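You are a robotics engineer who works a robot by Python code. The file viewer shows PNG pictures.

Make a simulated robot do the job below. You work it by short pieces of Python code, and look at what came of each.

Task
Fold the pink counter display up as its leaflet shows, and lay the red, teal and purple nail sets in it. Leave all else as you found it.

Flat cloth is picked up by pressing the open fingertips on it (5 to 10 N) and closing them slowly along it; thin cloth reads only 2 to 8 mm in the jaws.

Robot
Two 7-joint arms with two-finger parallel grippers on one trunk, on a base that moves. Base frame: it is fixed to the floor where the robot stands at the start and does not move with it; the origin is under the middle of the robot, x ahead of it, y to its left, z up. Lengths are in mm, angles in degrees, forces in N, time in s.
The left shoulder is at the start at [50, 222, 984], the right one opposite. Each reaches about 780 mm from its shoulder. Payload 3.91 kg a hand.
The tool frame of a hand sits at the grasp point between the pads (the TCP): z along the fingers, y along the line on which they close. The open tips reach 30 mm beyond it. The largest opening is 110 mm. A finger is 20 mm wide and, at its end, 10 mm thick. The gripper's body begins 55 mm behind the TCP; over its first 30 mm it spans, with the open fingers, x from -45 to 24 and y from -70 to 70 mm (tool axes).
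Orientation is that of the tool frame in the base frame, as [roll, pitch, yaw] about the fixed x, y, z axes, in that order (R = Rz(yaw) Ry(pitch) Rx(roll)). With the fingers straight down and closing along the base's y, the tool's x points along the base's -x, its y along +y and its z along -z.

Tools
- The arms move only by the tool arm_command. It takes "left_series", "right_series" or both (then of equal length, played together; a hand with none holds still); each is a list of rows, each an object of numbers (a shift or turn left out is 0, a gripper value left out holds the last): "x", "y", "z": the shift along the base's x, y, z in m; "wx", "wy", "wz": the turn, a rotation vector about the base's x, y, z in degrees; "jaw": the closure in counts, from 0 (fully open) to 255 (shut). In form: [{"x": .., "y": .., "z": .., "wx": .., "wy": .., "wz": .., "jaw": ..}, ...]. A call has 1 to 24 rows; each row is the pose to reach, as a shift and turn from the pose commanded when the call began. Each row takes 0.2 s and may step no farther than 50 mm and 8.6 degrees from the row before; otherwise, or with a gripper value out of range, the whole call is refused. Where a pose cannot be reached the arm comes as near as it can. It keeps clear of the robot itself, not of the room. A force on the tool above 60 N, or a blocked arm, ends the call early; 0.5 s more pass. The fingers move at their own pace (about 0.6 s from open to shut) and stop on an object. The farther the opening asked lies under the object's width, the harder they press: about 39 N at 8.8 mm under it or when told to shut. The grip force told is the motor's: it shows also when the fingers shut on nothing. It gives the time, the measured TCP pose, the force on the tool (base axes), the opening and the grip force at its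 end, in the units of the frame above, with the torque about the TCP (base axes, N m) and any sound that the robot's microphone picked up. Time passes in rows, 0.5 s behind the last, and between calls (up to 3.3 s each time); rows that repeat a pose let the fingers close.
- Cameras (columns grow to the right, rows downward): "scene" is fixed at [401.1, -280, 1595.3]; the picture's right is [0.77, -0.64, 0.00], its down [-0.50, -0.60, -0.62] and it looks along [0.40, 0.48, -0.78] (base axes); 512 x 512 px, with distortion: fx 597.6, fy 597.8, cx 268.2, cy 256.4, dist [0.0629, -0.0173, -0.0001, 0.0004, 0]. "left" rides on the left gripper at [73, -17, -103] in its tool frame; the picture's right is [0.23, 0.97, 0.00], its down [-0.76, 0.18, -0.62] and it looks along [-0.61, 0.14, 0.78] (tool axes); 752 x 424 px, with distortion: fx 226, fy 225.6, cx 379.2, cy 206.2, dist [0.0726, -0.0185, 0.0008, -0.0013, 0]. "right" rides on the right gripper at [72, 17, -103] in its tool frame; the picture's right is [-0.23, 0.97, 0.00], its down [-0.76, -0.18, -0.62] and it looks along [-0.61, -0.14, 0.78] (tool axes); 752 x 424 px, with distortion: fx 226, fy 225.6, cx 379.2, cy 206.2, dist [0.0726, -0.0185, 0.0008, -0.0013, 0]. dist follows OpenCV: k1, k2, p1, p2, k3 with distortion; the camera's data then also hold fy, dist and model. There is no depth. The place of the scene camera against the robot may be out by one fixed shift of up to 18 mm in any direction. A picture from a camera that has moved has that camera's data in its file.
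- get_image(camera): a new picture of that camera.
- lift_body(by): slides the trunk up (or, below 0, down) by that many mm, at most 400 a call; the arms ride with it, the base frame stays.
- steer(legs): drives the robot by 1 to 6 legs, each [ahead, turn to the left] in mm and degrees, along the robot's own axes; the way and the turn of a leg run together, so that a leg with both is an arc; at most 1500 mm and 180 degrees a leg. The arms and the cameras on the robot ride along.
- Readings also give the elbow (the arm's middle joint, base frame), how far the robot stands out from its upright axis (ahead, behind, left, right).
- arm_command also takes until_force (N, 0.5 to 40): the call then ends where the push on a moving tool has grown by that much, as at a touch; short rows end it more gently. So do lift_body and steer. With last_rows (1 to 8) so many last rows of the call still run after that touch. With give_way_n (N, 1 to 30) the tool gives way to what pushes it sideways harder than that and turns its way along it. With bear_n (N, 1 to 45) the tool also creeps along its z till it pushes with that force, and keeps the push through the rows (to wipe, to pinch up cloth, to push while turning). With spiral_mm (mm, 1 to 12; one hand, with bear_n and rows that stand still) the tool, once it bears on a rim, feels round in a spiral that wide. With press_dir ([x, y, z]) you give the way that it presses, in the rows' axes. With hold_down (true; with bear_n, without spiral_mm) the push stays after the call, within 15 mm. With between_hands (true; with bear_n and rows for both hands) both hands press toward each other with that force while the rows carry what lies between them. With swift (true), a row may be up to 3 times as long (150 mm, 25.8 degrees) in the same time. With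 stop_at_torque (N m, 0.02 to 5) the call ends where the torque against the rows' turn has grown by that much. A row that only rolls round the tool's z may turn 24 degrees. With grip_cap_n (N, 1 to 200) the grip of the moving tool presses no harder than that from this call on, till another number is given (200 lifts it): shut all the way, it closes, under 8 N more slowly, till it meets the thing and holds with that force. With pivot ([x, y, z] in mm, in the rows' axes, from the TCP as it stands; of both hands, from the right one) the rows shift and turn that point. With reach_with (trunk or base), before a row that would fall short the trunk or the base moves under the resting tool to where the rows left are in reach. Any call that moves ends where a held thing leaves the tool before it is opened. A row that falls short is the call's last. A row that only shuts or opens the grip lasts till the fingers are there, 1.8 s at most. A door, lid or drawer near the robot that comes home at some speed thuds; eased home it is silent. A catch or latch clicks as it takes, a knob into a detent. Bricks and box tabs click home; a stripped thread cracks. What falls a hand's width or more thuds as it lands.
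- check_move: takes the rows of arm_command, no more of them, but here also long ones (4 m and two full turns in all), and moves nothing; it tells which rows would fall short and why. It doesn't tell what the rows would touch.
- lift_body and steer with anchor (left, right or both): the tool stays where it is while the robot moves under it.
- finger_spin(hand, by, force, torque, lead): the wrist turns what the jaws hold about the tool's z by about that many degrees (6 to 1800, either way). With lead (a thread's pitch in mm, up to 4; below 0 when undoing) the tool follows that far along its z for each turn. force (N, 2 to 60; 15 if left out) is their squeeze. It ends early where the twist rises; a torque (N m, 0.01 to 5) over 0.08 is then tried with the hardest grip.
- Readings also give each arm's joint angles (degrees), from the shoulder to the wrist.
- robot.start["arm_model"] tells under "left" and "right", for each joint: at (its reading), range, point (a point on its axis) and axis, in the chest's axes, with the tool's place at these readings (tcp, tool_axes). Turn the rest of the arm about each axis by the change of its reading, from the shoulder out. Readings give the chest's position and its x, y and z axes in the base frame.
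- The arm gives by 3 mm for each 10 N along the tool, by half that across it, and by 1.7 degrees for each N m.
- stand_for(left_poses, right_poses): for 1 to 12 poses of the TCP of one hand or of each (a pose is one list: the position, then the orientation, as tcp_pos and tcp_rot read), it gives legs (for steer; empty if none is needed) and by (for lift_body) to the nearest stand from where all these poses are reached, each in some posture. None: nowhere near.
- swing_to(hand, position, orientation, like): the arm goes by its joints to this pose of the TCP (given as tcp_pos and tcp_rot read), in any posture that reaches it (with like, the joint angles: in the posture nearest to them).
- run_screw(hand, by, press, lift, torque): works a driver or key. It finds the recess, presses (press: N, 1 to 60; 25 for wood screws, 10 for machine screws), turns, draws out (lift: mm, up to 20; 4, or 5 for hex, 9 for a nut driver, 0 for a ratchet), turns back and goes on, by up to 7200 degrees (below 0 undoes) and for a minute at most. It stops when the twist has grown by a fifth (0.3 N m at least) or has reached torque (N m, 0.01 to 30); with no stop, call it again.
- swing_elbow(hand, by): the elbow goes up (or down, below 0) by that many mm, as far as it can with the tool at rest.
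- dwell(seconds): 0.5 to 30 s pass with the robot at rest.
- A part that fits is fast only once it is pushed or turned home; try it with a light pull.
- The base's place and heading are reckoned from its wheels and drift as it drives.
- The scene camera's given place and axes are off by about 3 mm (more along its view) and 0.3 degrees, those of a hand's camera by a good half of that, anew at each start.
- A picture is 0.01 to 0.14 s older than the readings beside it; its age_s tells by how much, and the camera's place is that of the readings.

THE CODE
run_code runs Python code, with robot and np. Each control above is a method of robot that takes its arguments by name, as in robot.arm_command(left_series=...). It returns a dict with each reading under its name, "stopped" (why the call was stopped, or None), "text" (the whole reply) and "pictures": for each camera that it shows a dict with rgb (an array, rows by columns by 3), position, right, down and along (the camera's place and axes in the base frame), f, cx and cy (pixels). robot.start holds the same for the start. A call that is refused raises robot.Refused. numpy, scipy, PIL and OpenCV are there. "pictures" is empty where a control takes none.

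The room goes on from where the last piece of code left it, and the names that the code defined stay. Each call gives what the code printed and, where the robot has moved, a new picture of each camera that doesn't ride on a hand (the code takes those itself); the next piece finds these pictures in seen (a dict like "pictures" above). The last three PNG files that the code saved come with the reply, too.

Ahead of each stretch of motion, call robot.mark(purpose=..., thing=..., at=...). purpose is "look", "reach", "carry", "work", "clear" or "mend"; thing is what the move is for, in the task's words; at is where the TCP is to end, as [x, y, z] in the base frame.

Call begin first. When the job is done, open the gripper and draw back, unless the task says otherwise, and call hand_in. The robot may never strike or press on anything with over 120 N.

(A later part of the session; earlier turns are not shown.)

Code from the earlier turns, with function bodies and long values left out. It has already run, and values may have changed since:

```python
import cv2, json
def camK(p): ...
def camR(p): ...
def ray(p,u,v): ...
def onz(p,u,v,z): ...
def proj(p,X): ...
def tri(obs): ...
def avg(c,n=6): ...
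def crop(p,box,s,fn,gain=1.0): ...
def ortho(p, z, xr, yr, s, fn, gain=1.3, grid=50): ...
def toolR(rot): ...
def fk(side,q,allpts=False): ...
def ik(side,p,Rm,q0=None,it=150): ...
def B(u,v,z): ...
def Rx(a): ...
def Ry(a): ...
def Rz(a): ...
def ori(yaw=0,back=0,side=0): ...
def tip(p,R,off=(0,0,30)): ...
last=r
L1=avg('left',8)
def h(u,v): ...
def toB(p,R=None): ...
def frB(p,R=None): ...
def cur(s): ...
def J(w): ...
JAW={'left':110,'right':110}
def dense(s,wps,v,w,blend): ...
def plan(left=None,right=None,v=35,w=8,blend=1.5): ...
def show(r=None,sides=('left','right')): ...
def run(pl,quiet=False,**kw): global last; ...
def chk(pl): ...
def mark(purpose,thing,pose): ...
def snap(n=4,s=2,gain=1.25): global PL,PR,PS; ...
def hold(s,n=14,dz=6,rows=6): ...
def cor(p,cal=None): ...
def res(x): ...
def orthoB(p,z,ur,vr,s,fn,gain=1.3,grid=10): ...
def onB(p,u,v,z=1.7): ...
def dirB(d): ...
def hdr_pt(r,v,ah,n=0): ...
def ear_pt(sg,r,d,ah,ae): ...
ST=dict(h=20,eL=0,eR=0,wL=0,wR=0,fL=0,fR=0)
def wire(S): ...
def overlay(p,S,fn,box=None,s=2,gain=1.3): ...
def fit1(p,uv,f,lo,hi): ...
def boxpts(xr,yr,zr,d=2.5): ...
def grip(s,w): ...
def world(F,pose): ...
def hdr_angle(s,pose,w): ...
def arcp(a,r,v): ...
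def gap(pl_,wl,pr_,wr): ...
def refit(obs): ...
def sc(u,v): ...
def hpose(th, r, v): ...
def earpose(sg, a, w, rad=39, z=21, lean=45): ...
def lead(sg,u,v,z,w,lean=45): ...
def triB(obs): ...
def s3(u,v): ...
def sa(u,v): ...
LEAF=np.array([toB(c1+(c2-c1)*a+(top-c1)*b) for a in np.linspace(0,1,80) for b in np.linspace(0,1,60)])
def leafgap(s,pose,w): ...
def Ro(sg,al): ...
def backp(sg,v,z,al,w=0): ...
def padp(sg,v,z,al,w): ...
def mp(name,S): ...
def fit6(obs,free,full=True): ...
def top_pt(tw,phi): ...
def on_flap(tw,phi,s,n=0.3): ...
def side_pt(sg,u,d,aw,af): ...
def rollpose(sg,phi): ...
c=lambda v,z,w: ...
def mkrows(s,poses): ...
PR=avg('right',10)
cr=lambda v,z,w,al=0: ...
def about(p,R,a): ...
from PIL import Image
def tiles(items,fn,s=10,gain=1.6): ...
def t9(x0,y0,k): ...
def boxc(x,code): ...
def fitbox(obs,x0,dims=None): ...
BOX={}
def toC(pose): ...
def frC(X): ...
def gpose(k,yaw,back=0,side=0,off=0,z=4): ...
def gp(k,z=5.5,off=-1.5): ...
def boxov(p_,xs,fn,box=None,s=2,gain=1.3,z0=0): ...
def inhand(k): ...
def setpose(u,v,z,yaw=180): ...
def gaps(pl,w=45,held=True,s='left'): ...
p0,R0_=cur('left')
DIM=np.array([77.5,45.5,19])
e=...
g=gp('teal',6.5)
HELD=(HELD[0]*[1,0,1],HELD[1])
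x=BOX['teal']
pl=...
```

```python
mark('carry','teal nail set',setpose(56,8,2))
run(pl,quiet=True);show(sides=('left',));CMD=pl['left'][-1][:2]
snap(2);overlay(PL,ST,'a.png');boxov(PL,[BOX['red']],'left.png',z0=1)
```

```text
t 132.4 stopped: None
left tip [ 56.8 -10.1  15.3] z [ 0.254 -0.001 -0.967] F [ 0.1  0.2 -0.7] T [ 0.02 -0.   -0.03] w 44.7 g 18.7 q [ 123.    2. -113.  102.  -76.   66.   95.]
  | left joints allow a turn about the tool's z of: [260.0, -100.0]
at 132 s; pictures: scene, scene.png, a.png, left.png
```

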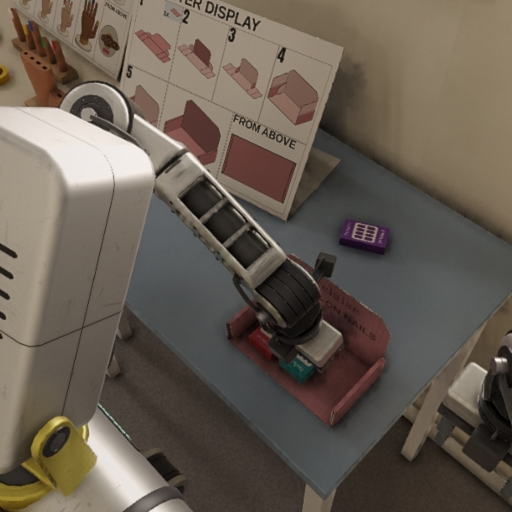

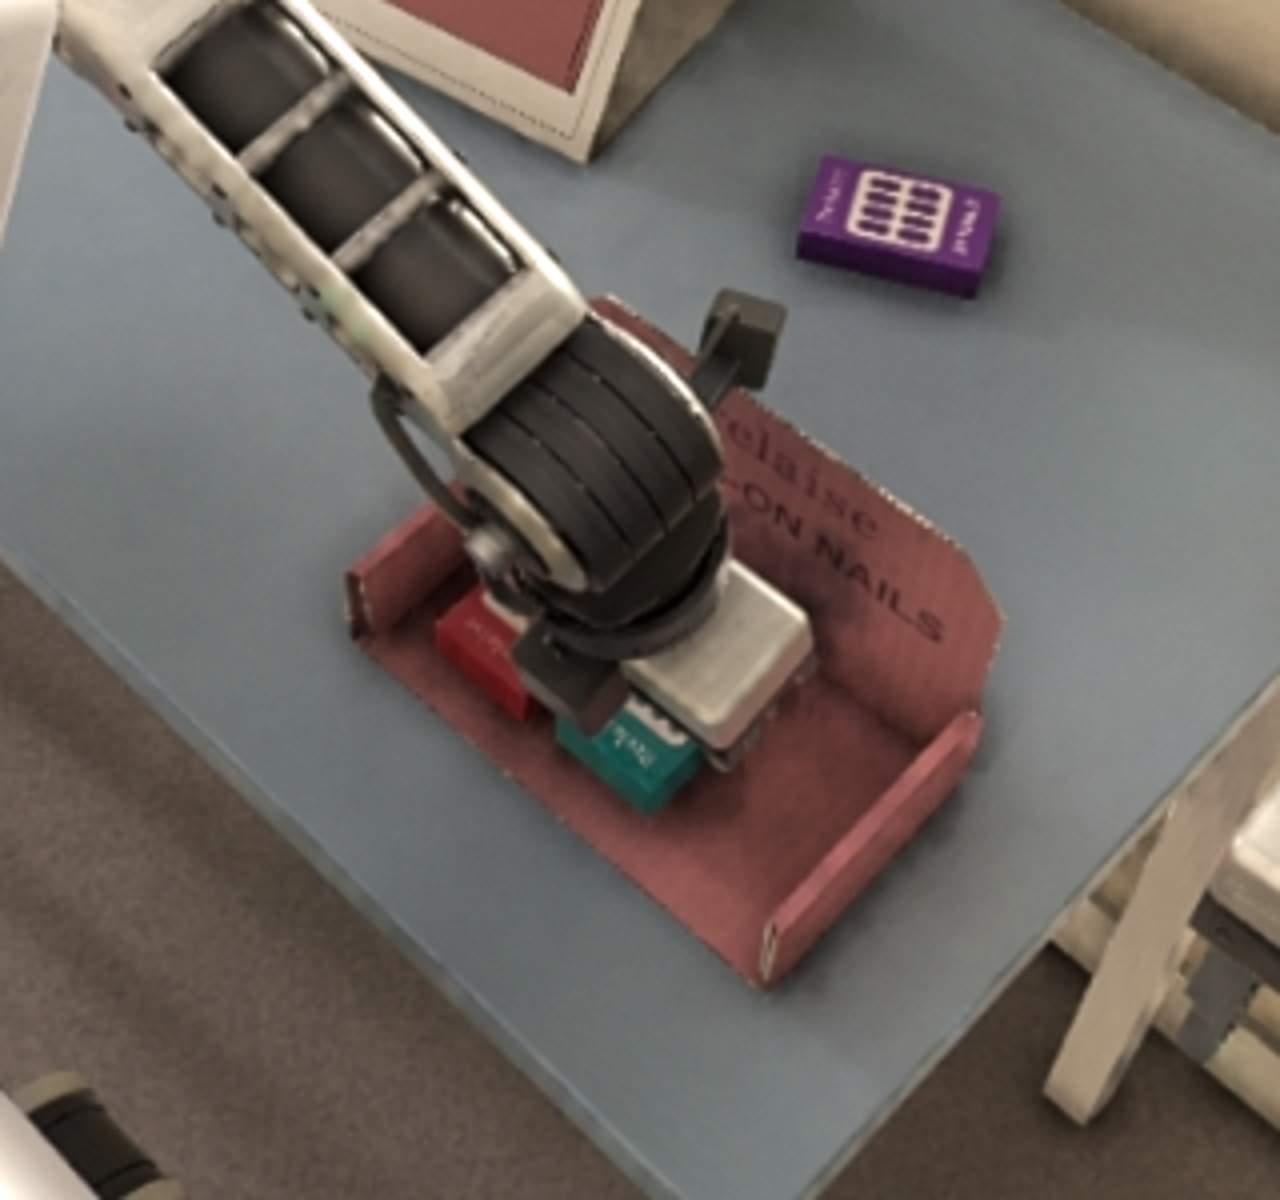

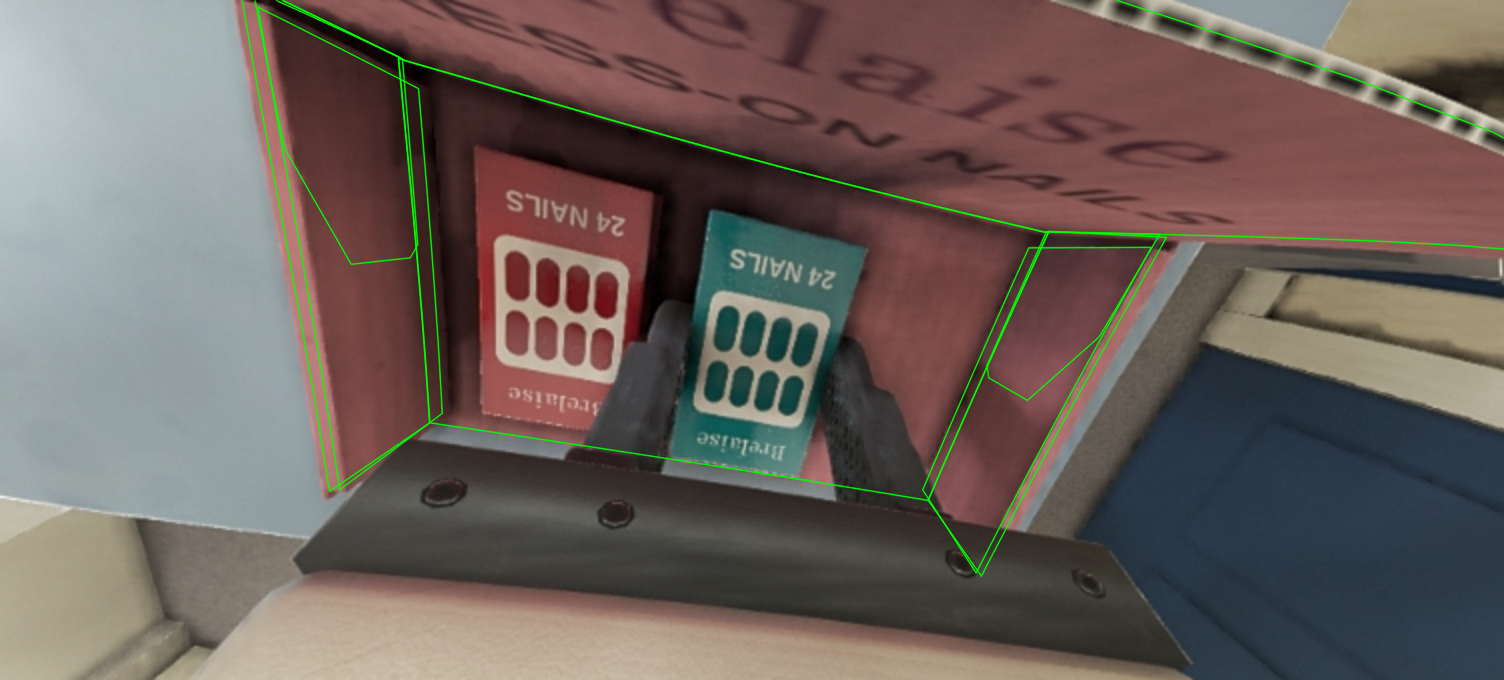

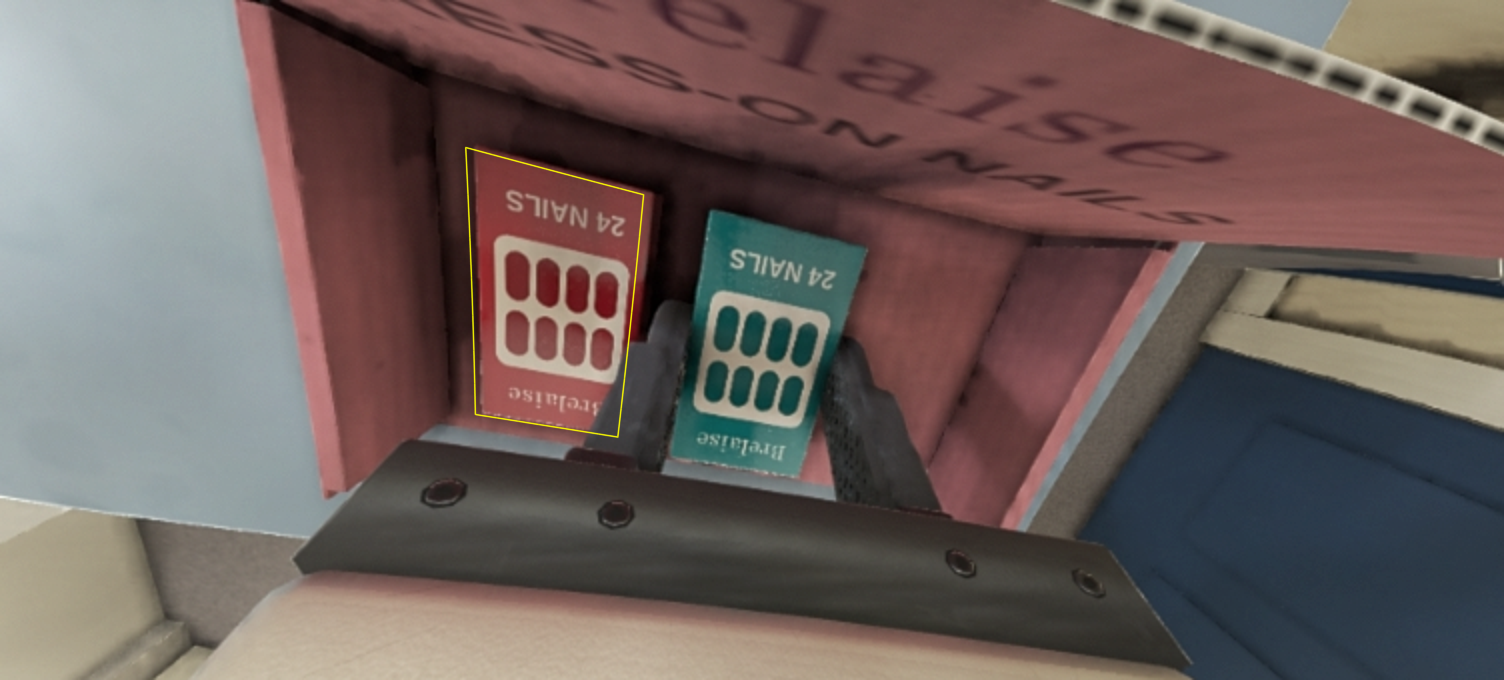

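```python
for nm,uv,z in (('Lfoot',(433,95),1.7),('Lfoot',(449,418),1.7),('Rfoot',(1026,250),1.7),('Rfoot',(928,470),1.7),('Rtop in',(1153,250),47),('Rtop in',(1001,523),47),('Ltop in',(274,10),47),('Ltop in',(344,490),47),('red',(475,145),20.7),('red',(654,192),20.7),('red',(484,412),20.7),('teal',(711,211),29.2),('teal',(868,248),29.2),('teal',(799,478),29.2)):
    print(nm,onB(PL,*h(*uv),z).round(1))
```

```text
Lfoot [105.   92.3   1.7]
Lfoot [ 3.3 93.6  1.7]
Rfoot [104.7 -95.9   1.7]
Rfoot [ 14.7 -95.3   1.7]
Rtop in [108.4 -98.6  47. ]
Rtop in [ 22.7 -97.7  47. ]
Ltop in [109.2  94.7  47. ]
Ltop in [ 1.6 96.3 47. ]
red [95.5 73.3 20.7]
red [95.5 27.9 20.7]
red [18.3 73.2 20.7]
teal [94.5 11.4 29.2]
teal [ 94.7 -33.6  29.2]
teal [ 16.7 -33.6  29.2]
at 132 s; pictures: none, as the robot has not moved
```

```python
p0,R0_=cur('left')
rows=[(p0+np.array(d),R0_,None) for d in ((0.3,3,-3),(0.6,8,-5),(1,13,-5.5),(1,17,-6),(1,18,-7.5),(1,18,-8.5))]
mark('carry','teal nail set',rows[-1])
run({'left':rows},quiet=True,until_force=5);show(sides=('left',))
snap(2);overlay(PL,ST,'left.png')
```

```text
t 134.0 stopped: None
left tip [58.3  6.8  8.8] z [ 0.252 -0.003 -0.968] F [-0.1 -0.3  0.2] T [-0.03 -0.03 -0.02] w 44.7 g 18.2 q [ 123.    5. -115.  106.  -77.   64.   95.]
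  | left joints allow a turn about the tool's z of: [270.0, -80.0]
at 134 s; pictures: scene, right.png, scene.png, left.png
```

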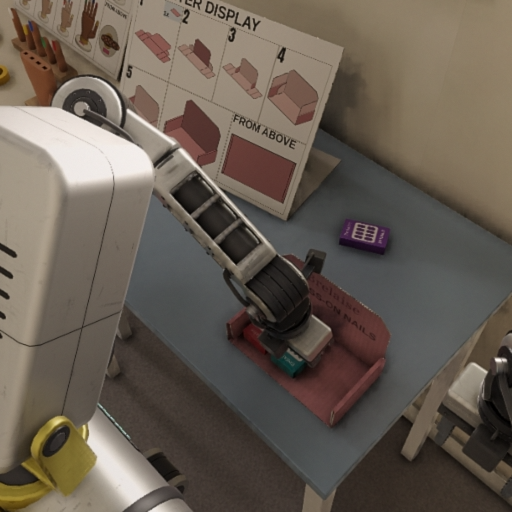

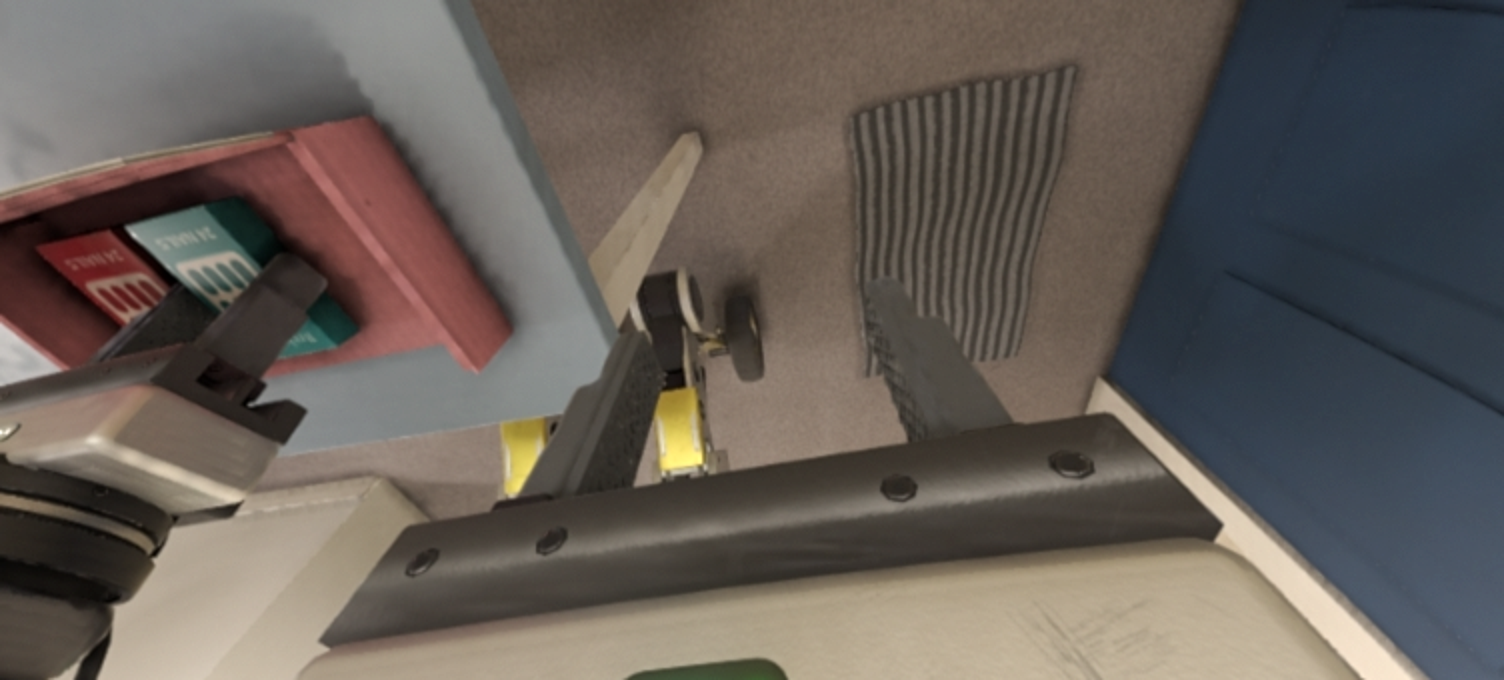

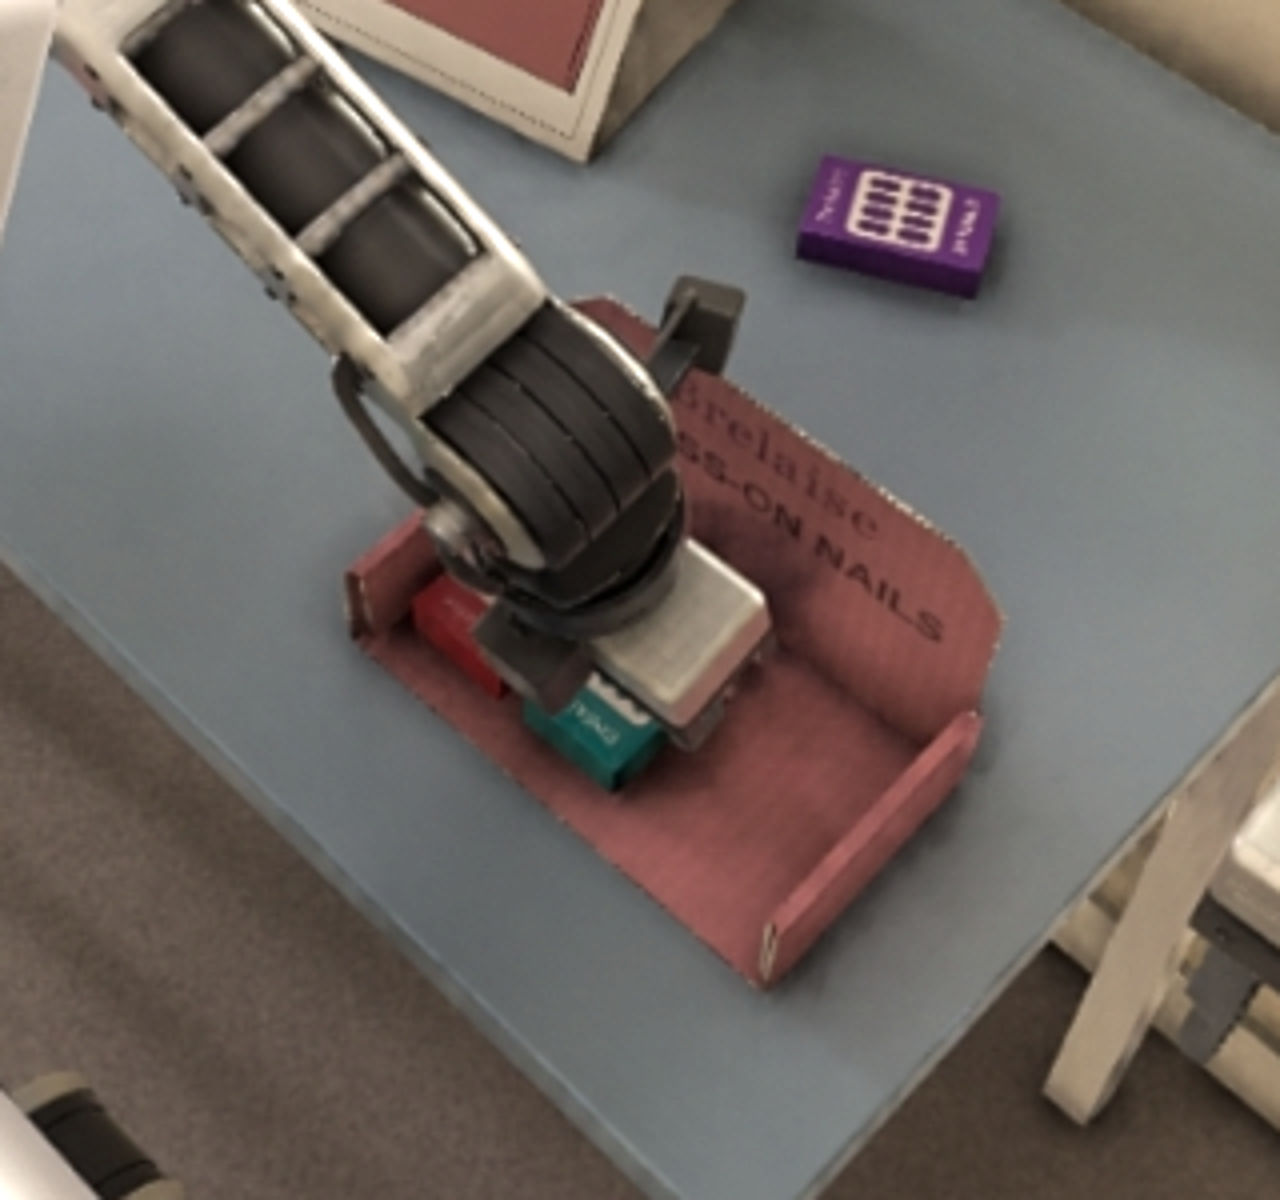

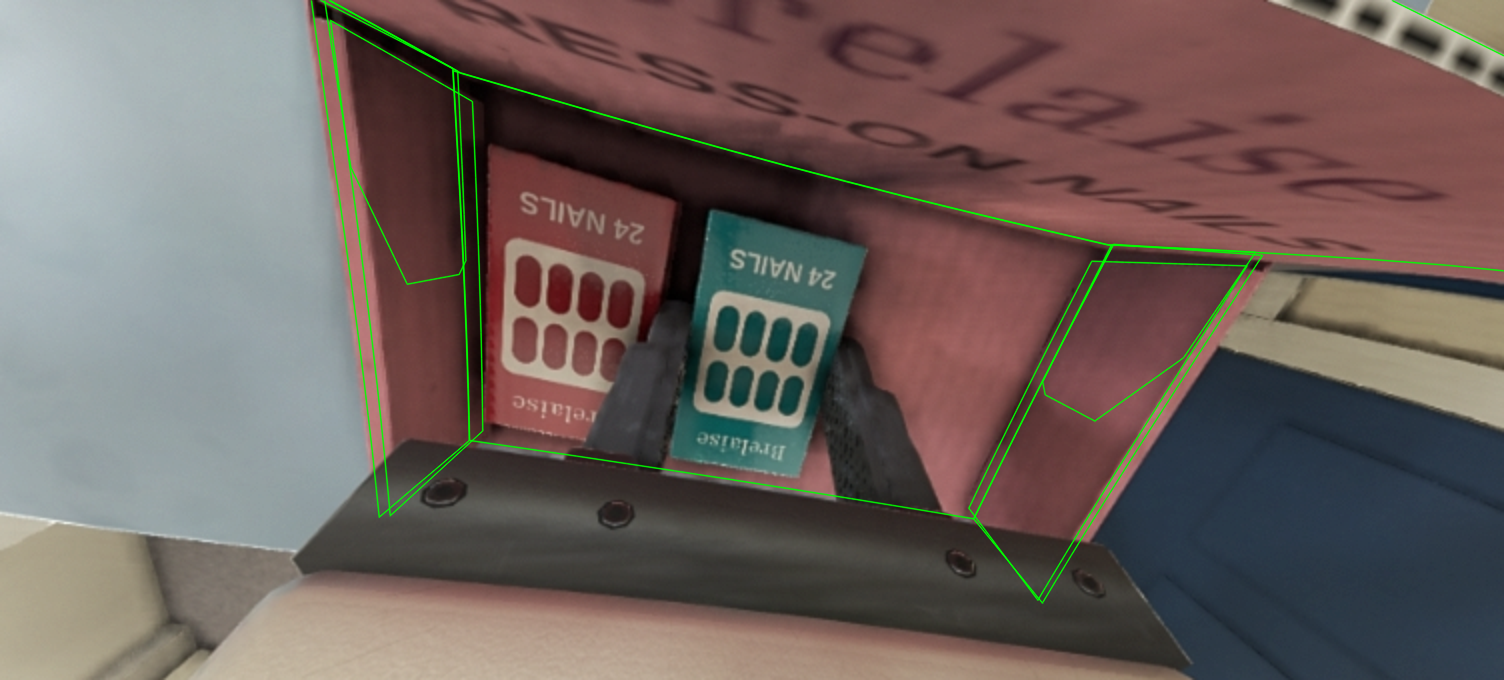

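```python
def topurple():
    p1,R1_=cur('left');JAW['left']=49
    return plan(left=[(p1+[-1,0,22],R1_,49,14),(*tip((62,10,120),ori(172,-15)),52,36),(*tip((85,17,156),ori(163,-15)),56,36),(*tip((150,35,160),ori(146,-15)),62,38),(*tip((262,60,115),ori(121,-15)),66,38),(*gp('purple',72),66,30),(*gp('purple',42),66,20)],blend=1.4)
pl=topurple();JAW['left']=0
chk(pl);gaps(pl,held=False);print(leafgap('left',gp('purple'),66))
im=np.array(Image.fromarray(np.clip(PS['rgb']*1.4,0,255).astype(np.uint8)).resize((1024,1024),Image.BICUBIC))
for uv in proj(cor(PS),np.array(LEAF)): cv2.circle(im,tuple(((uv+0.5)*2).astype(int).tolist()),1,(0,255,0),-1)
Image.fromarray(im).save('a.png')
im=np.array(Image.fromarray(L1['rgb']).resize((1504,848),Image.BICUBIC))
for uv in proj(cor(L1),np.array(LEAF)):
    if abs(uv).max()<2000: cv2.circle(im,tuple(((uv+0.5)*2).astype(int).tolist()),1,(0,255,0),-1)
Image.fromarray(im).save('b.png')
```

```text
rows 16 every row is in reach
[58.1  6.8 13. ] hdr 24.8 wall 40.3 leaf 234.4
[57.6  6.8 26.7] hdr 38.0 wall 47.6 leaf 236.1
[58.5  7.6 53.8] hdr 40.4 wall 51.8 leaf 239.1
[60.4  8.9 88.9] hdr 36.7 wall 62.5 leaf 247.0
[ 65.2  10.9 123. ] hdr 29.6 wall 85.9 leaf 255.4
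[ 83.   16.3 150.5] hdr 29.0 wall 107.3 leaf 250.1
[110.7  24.1 157.6] hdr 30.0 wall 111.4 leaf 229.2
[140.5  32.3 159.2] hdr 31.6 wall 118.4 leaf 206.1
[172.4  39.9 151. ] hdr 34.9 wall 126.3 leaf 177.2
[205.3  47.2 137.8] hdr 56.2 wall 124.6 leaf 140.3
[237.2  54.4 125. ] hdr 76.2 wall 127.1 leaf 100.2
[266.1  61.2 109.5] hdr 81.0 wall 135.0 leaf 68.2
[284.7  66.3  87.9] hdr 85.9 wall 136.4 leaf 52.0
[297.6  69.9  67.3] hdr 93.7 wall 129.8 leaf 41.6
[298.   70.1  48.1] hdr 92.0 wall 117.8 leaf 37.6
[298.   70.1  42. ] hdr 91.3 wall 114.2 leaf 36.7
36.2
at 134 s; pictures: scene, a.png, b.png
```

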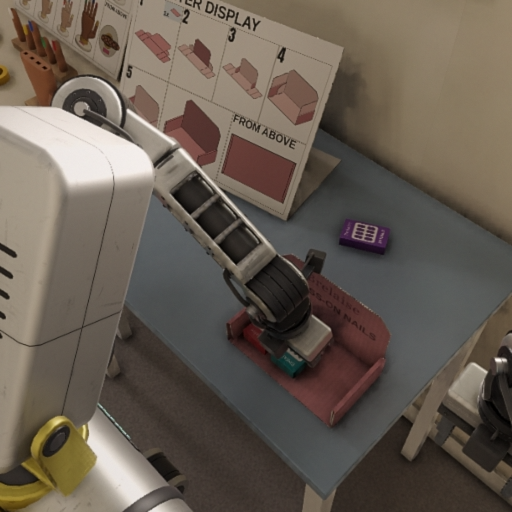

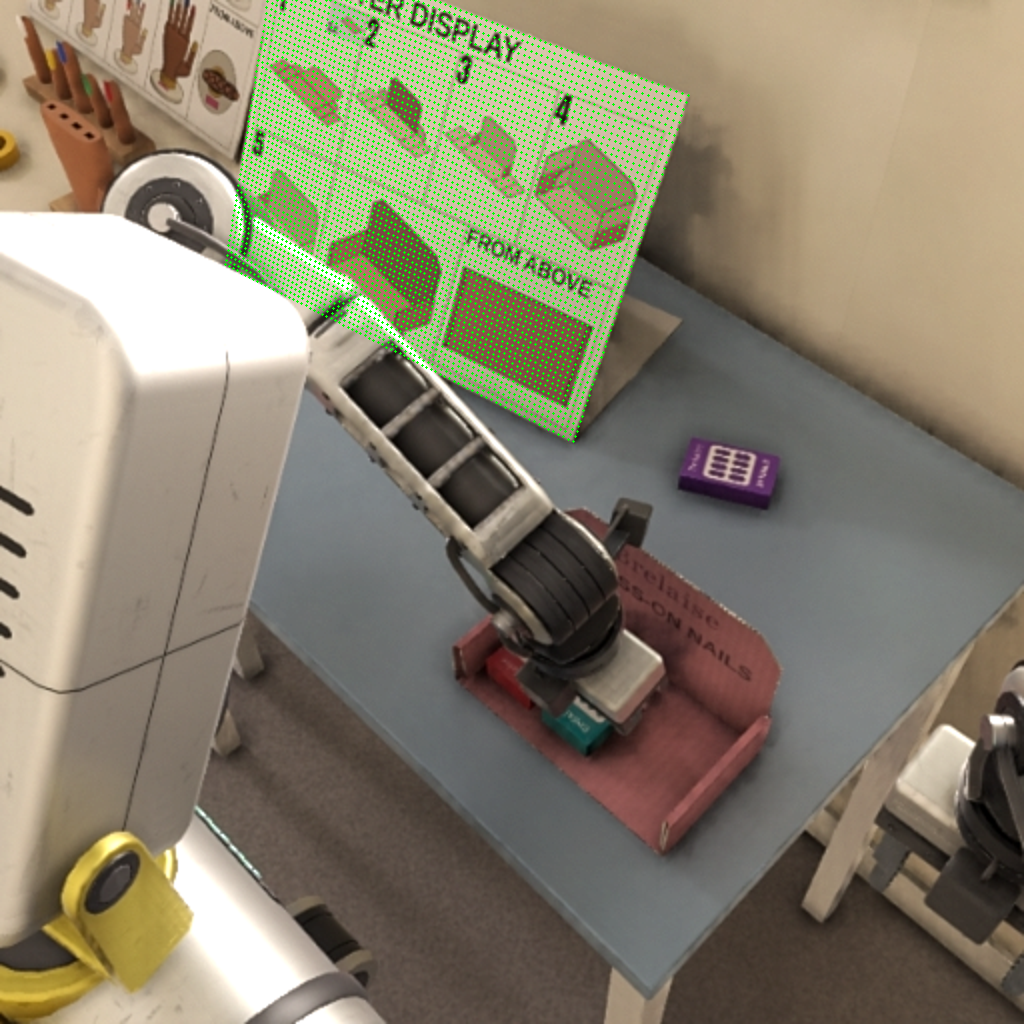

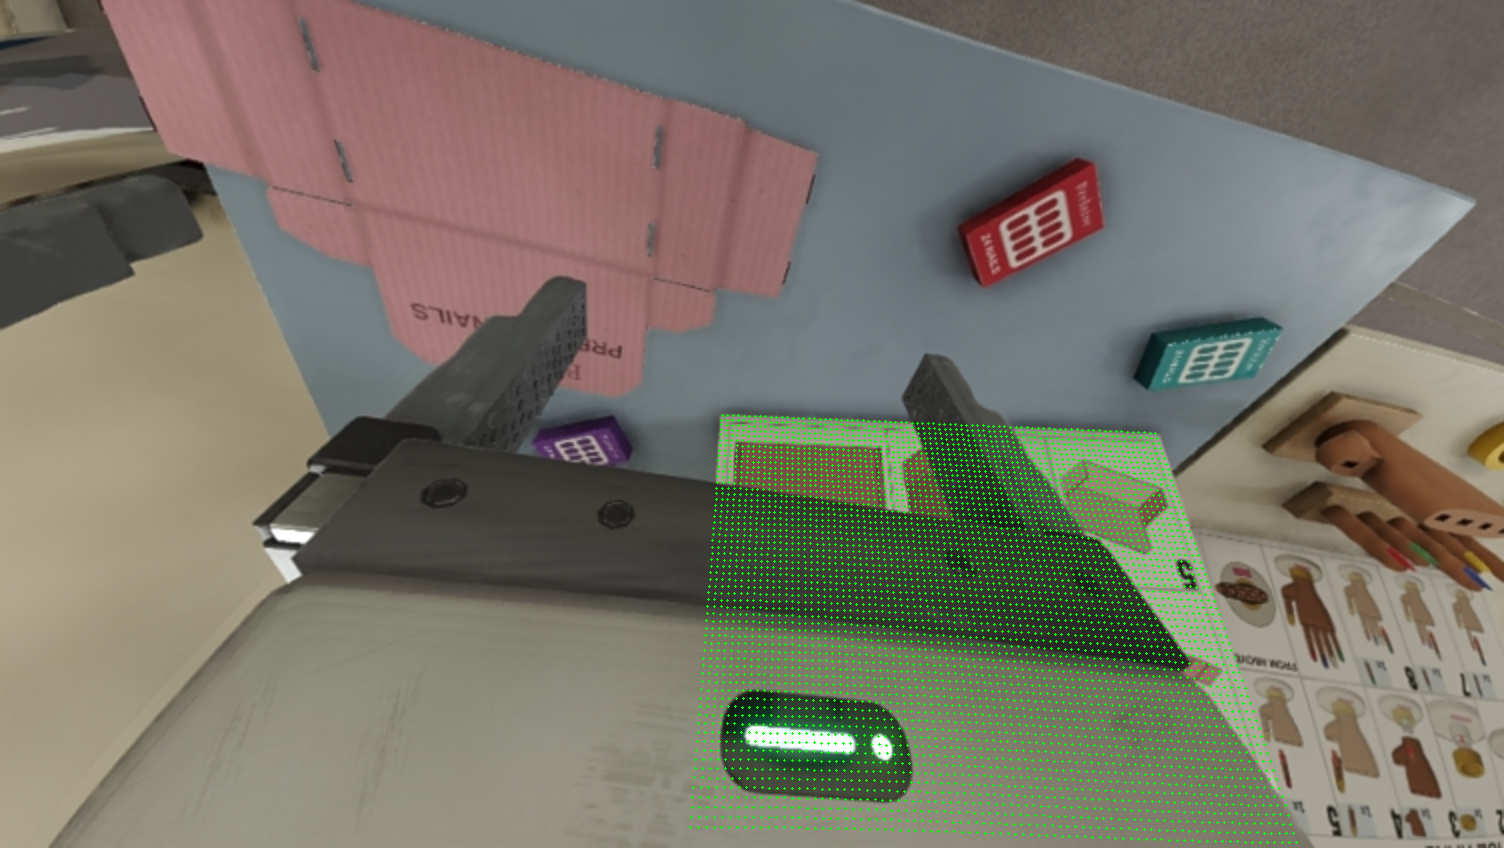

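```python
p0,R0_=cur('left')
BOX['teal'][:3]=[*(p0+R0_@HELD[0])[:2],180]
mark('clear','teal nail set',(p0,R0_))
run({'left':[(p0-[0,0,1.5],R0_,49)]},quiet=True);show(sides=('left',))
if last['left_grip_width']>47 and not last['stopped']:
    pl=topurple()
    mark('reach','purple nail set',gp('purple',6))
    run(pl,quiet=True);show(sides=('left',))
snap(2);boxov(PL,BOX.values(),'left.png')
```

```text
t 134.7 stopped: None
left tip [57.3  6.6  7.1] z [ 0.254 -0.003 -0.967] F [-0.5 -0.4 -0.7] T [-0.   -0.03 -0.03] w 48.6 g 0.1 q [ 123.    4. -115.  106.  -77.   63.   95.]
  | left joints allow a turn about the tool's z of: [270.0, -80.0]
t 138.4 stopped: None
left tip [298.1  73.7  40.4] z [ 0.112 -0.235 -0.965] F [0.5 0.  0.5] T [-0.02  0.03  0.01] w 65.7 g 0.0 q [ 99.   2. -98.  31. -70.  82. -33.]
  | left joints allow a turn about the tool's z of: [140.0, -210.0]
at 138 s; pictures: scene, right.png, scene.png, left.png
```

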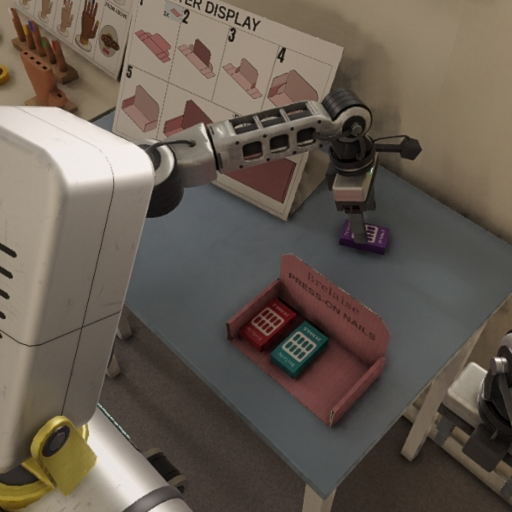

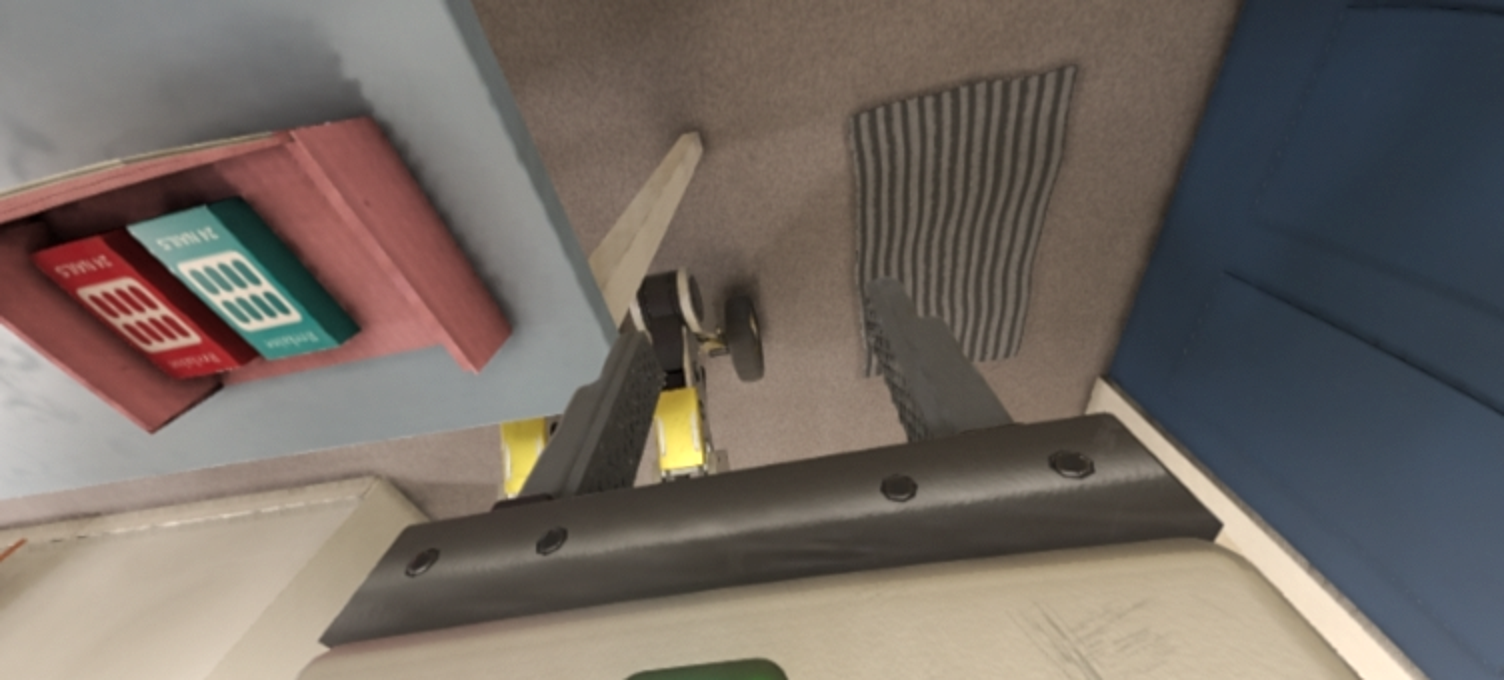

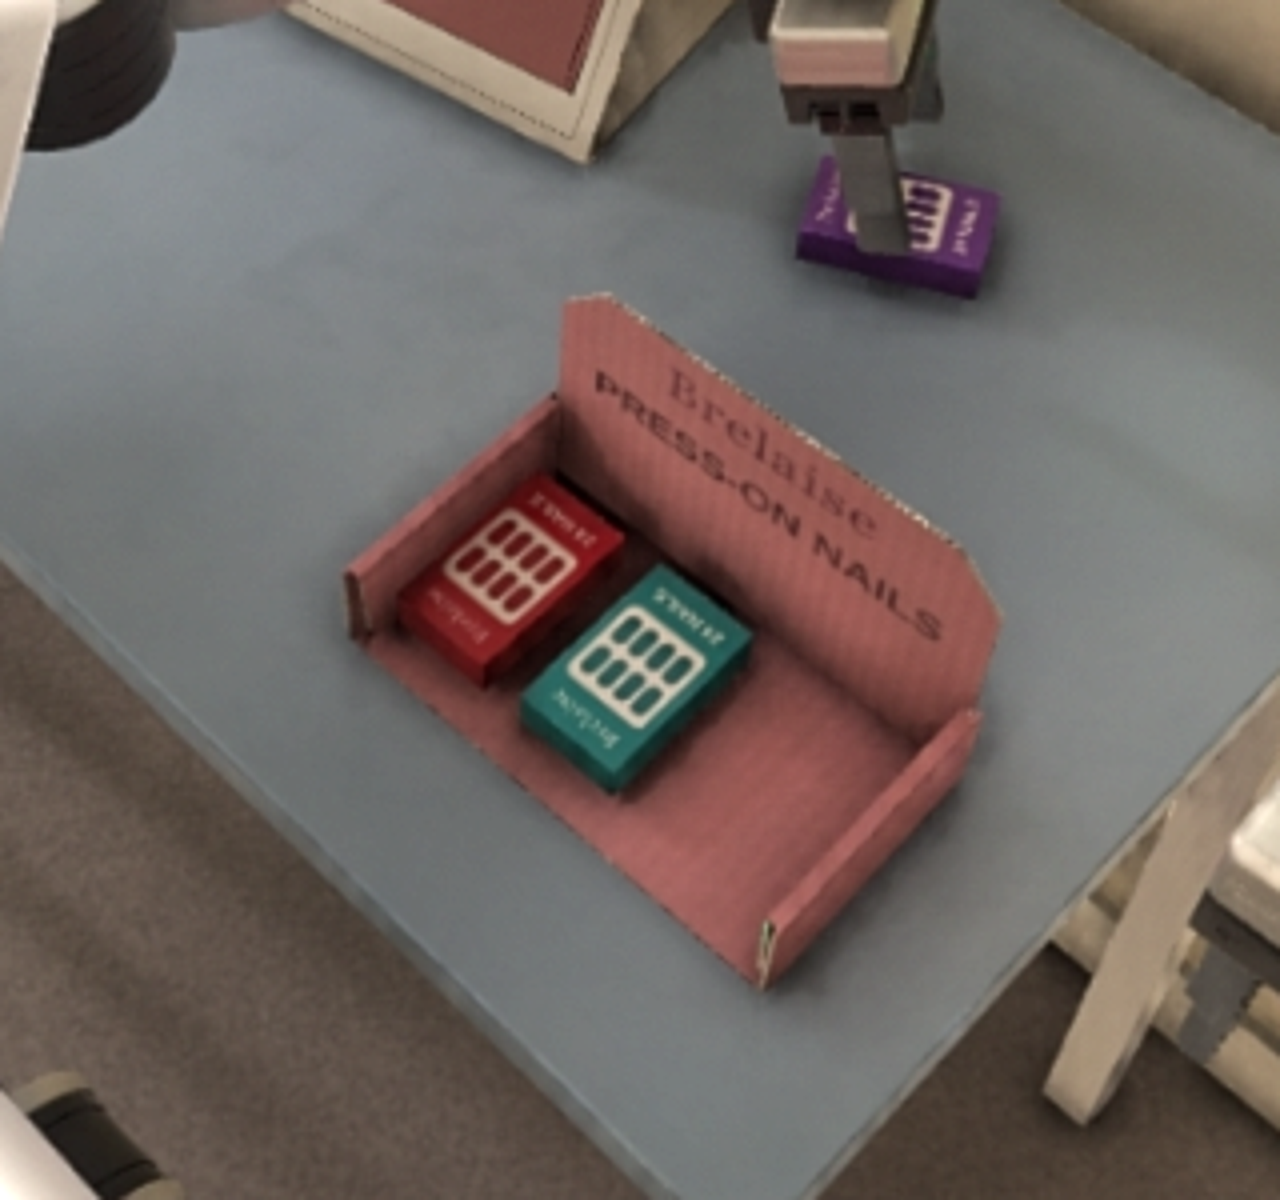

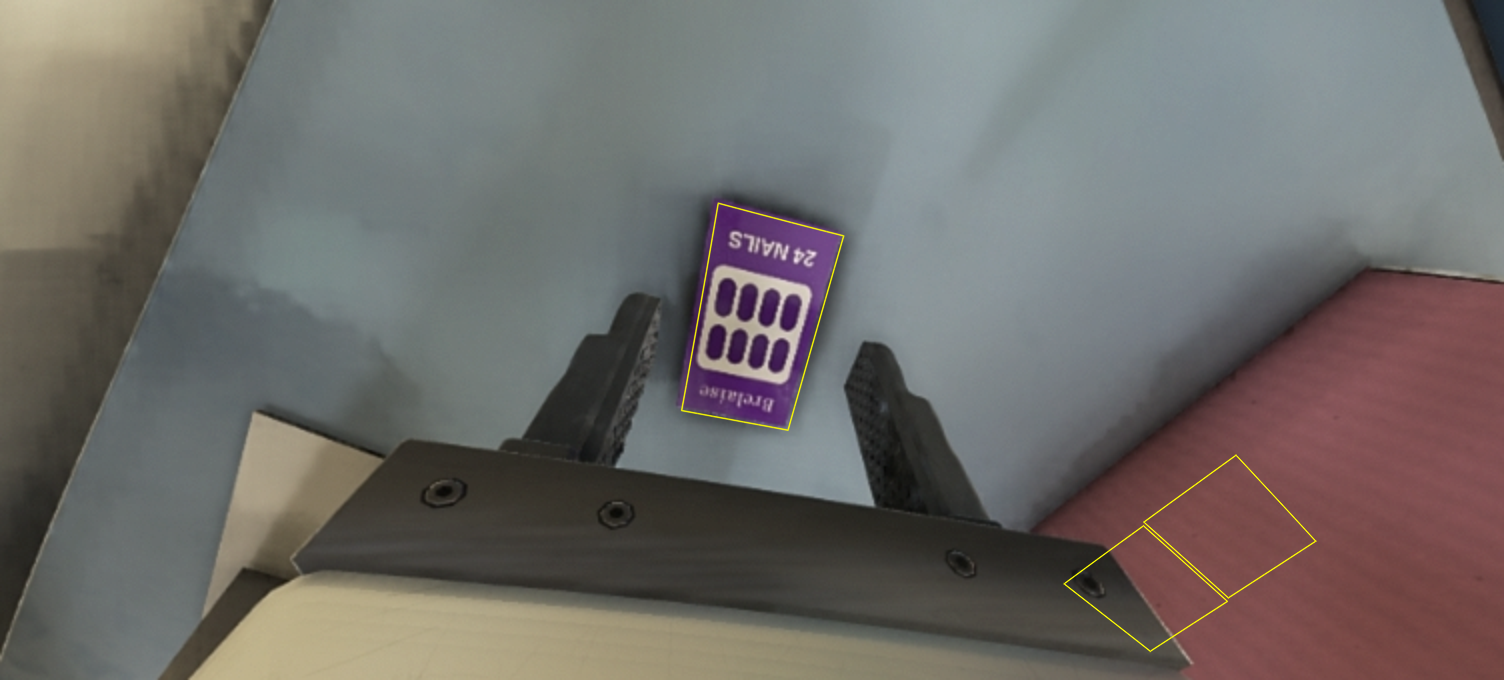

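```python
print(frB(np.array(last['left_elbow'])).round())
g=gp('purple',6.5,off=0)
mark('reach','purple nail set',g)
pl=plan(left=[(*g,60,16)],blend=0.8)
pl['left'].append((*g,0))
run(pl,grip_cap_n=18,quiet=True);show(sides=('left',))
snap(2);boxov(PL,[BOX['purple']],'left.png')
HELD=inhand('purple');HELD=(HELD[0]*[1,0,1],HELD[1]);print(HELD[0].round(1))
x=BOX['purple']
pl=plan(left=[(*setpose(x[0]-3,x[1]-4,30,x[2]),None,22),(*setpose(255,42,115,128),None,38),(*setpose(175,0,154,152),None,38),(*setpose(75,-45,154,177),None,36),(*setpose(52,-54,138,180),None,28),(*setpose(52,-54,80,180),None,34),(*setpose(55,-54,28,180),None,24)],blend=1.3)
chk(pl);gaps(pl)
```

```text
[ 18. 254. 231.]
t 140.7 stopped: None
left tip [297.   69.4   7.8] z [ 0.117 -0.231 -0.966] F [ 0.2 -1.2  0. ] T [-0.01 -0.04  0.04] w 44.5 g 18.1 q [ 96.   3. -99.  35. -72.  78. -32.]
  | left joints allow a turn about the tool's z of: [140.0, -210.0]
[-3.6 -0.  37.1]
rows 17 every row is in reach
[296.5  68.6  14.9] hdr 86.6 wall 99.8 leaf 36.8
[294.4  65.7  36.6] hdr 86.5 wall 107.8 leaf 41.0
[282.   57.4  66.3] hdr 76.3 wall 118.0 leaf 57.1
[267.6  48.1  97.7] hdr 73.4 wall 123.9 leaf 76.8
[250.7  37.9 124.7] hdr 81.5 wall 124.1 leaf 105.4
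[225.3  24.5 137.9] hdr 67.2 wall 121.9 leaf 143.3
[200.1  11.4 150.3] hdr 44.3 wall 123.3 leaf 180.2
[174.1  -1.7 160.9] hdr 31.6 wall 125.1 leaf 210.5
[143.5 -15.6 161.8] hdr 29.0 wall 123.1 leaf 241.3
[113.1 -29.  161.8] hdr 29.0 wall 114.0 leaf 267.9
[ 83.  -42.3 161.4] hdr 28.5 wall 109.0 leaf 295.7
[ 59.7 -51.7 149.5] hdr 20.9 wall 95.8 leaf 312.5
[ 53.6 -54.  122.4] hdr 19.0 wall 69.0 leaf 307.9
[ 53.7 -54.   90.7] hdr 18.9 wall 39.3 leaf 296.6
[ 54.9 -54.   66.6] hdr 17.8 wall 18.0 leaf 289.3
[ 56.2 -54.   43.5] hdr 16.4 wall 8.5 leaf 283.8
[ 56.6 -54.   35.8] hdr 16.0 wall 7.0 leaf 282.4
at 141 s; pictures: scene, right.png, scene.png, left.png
```

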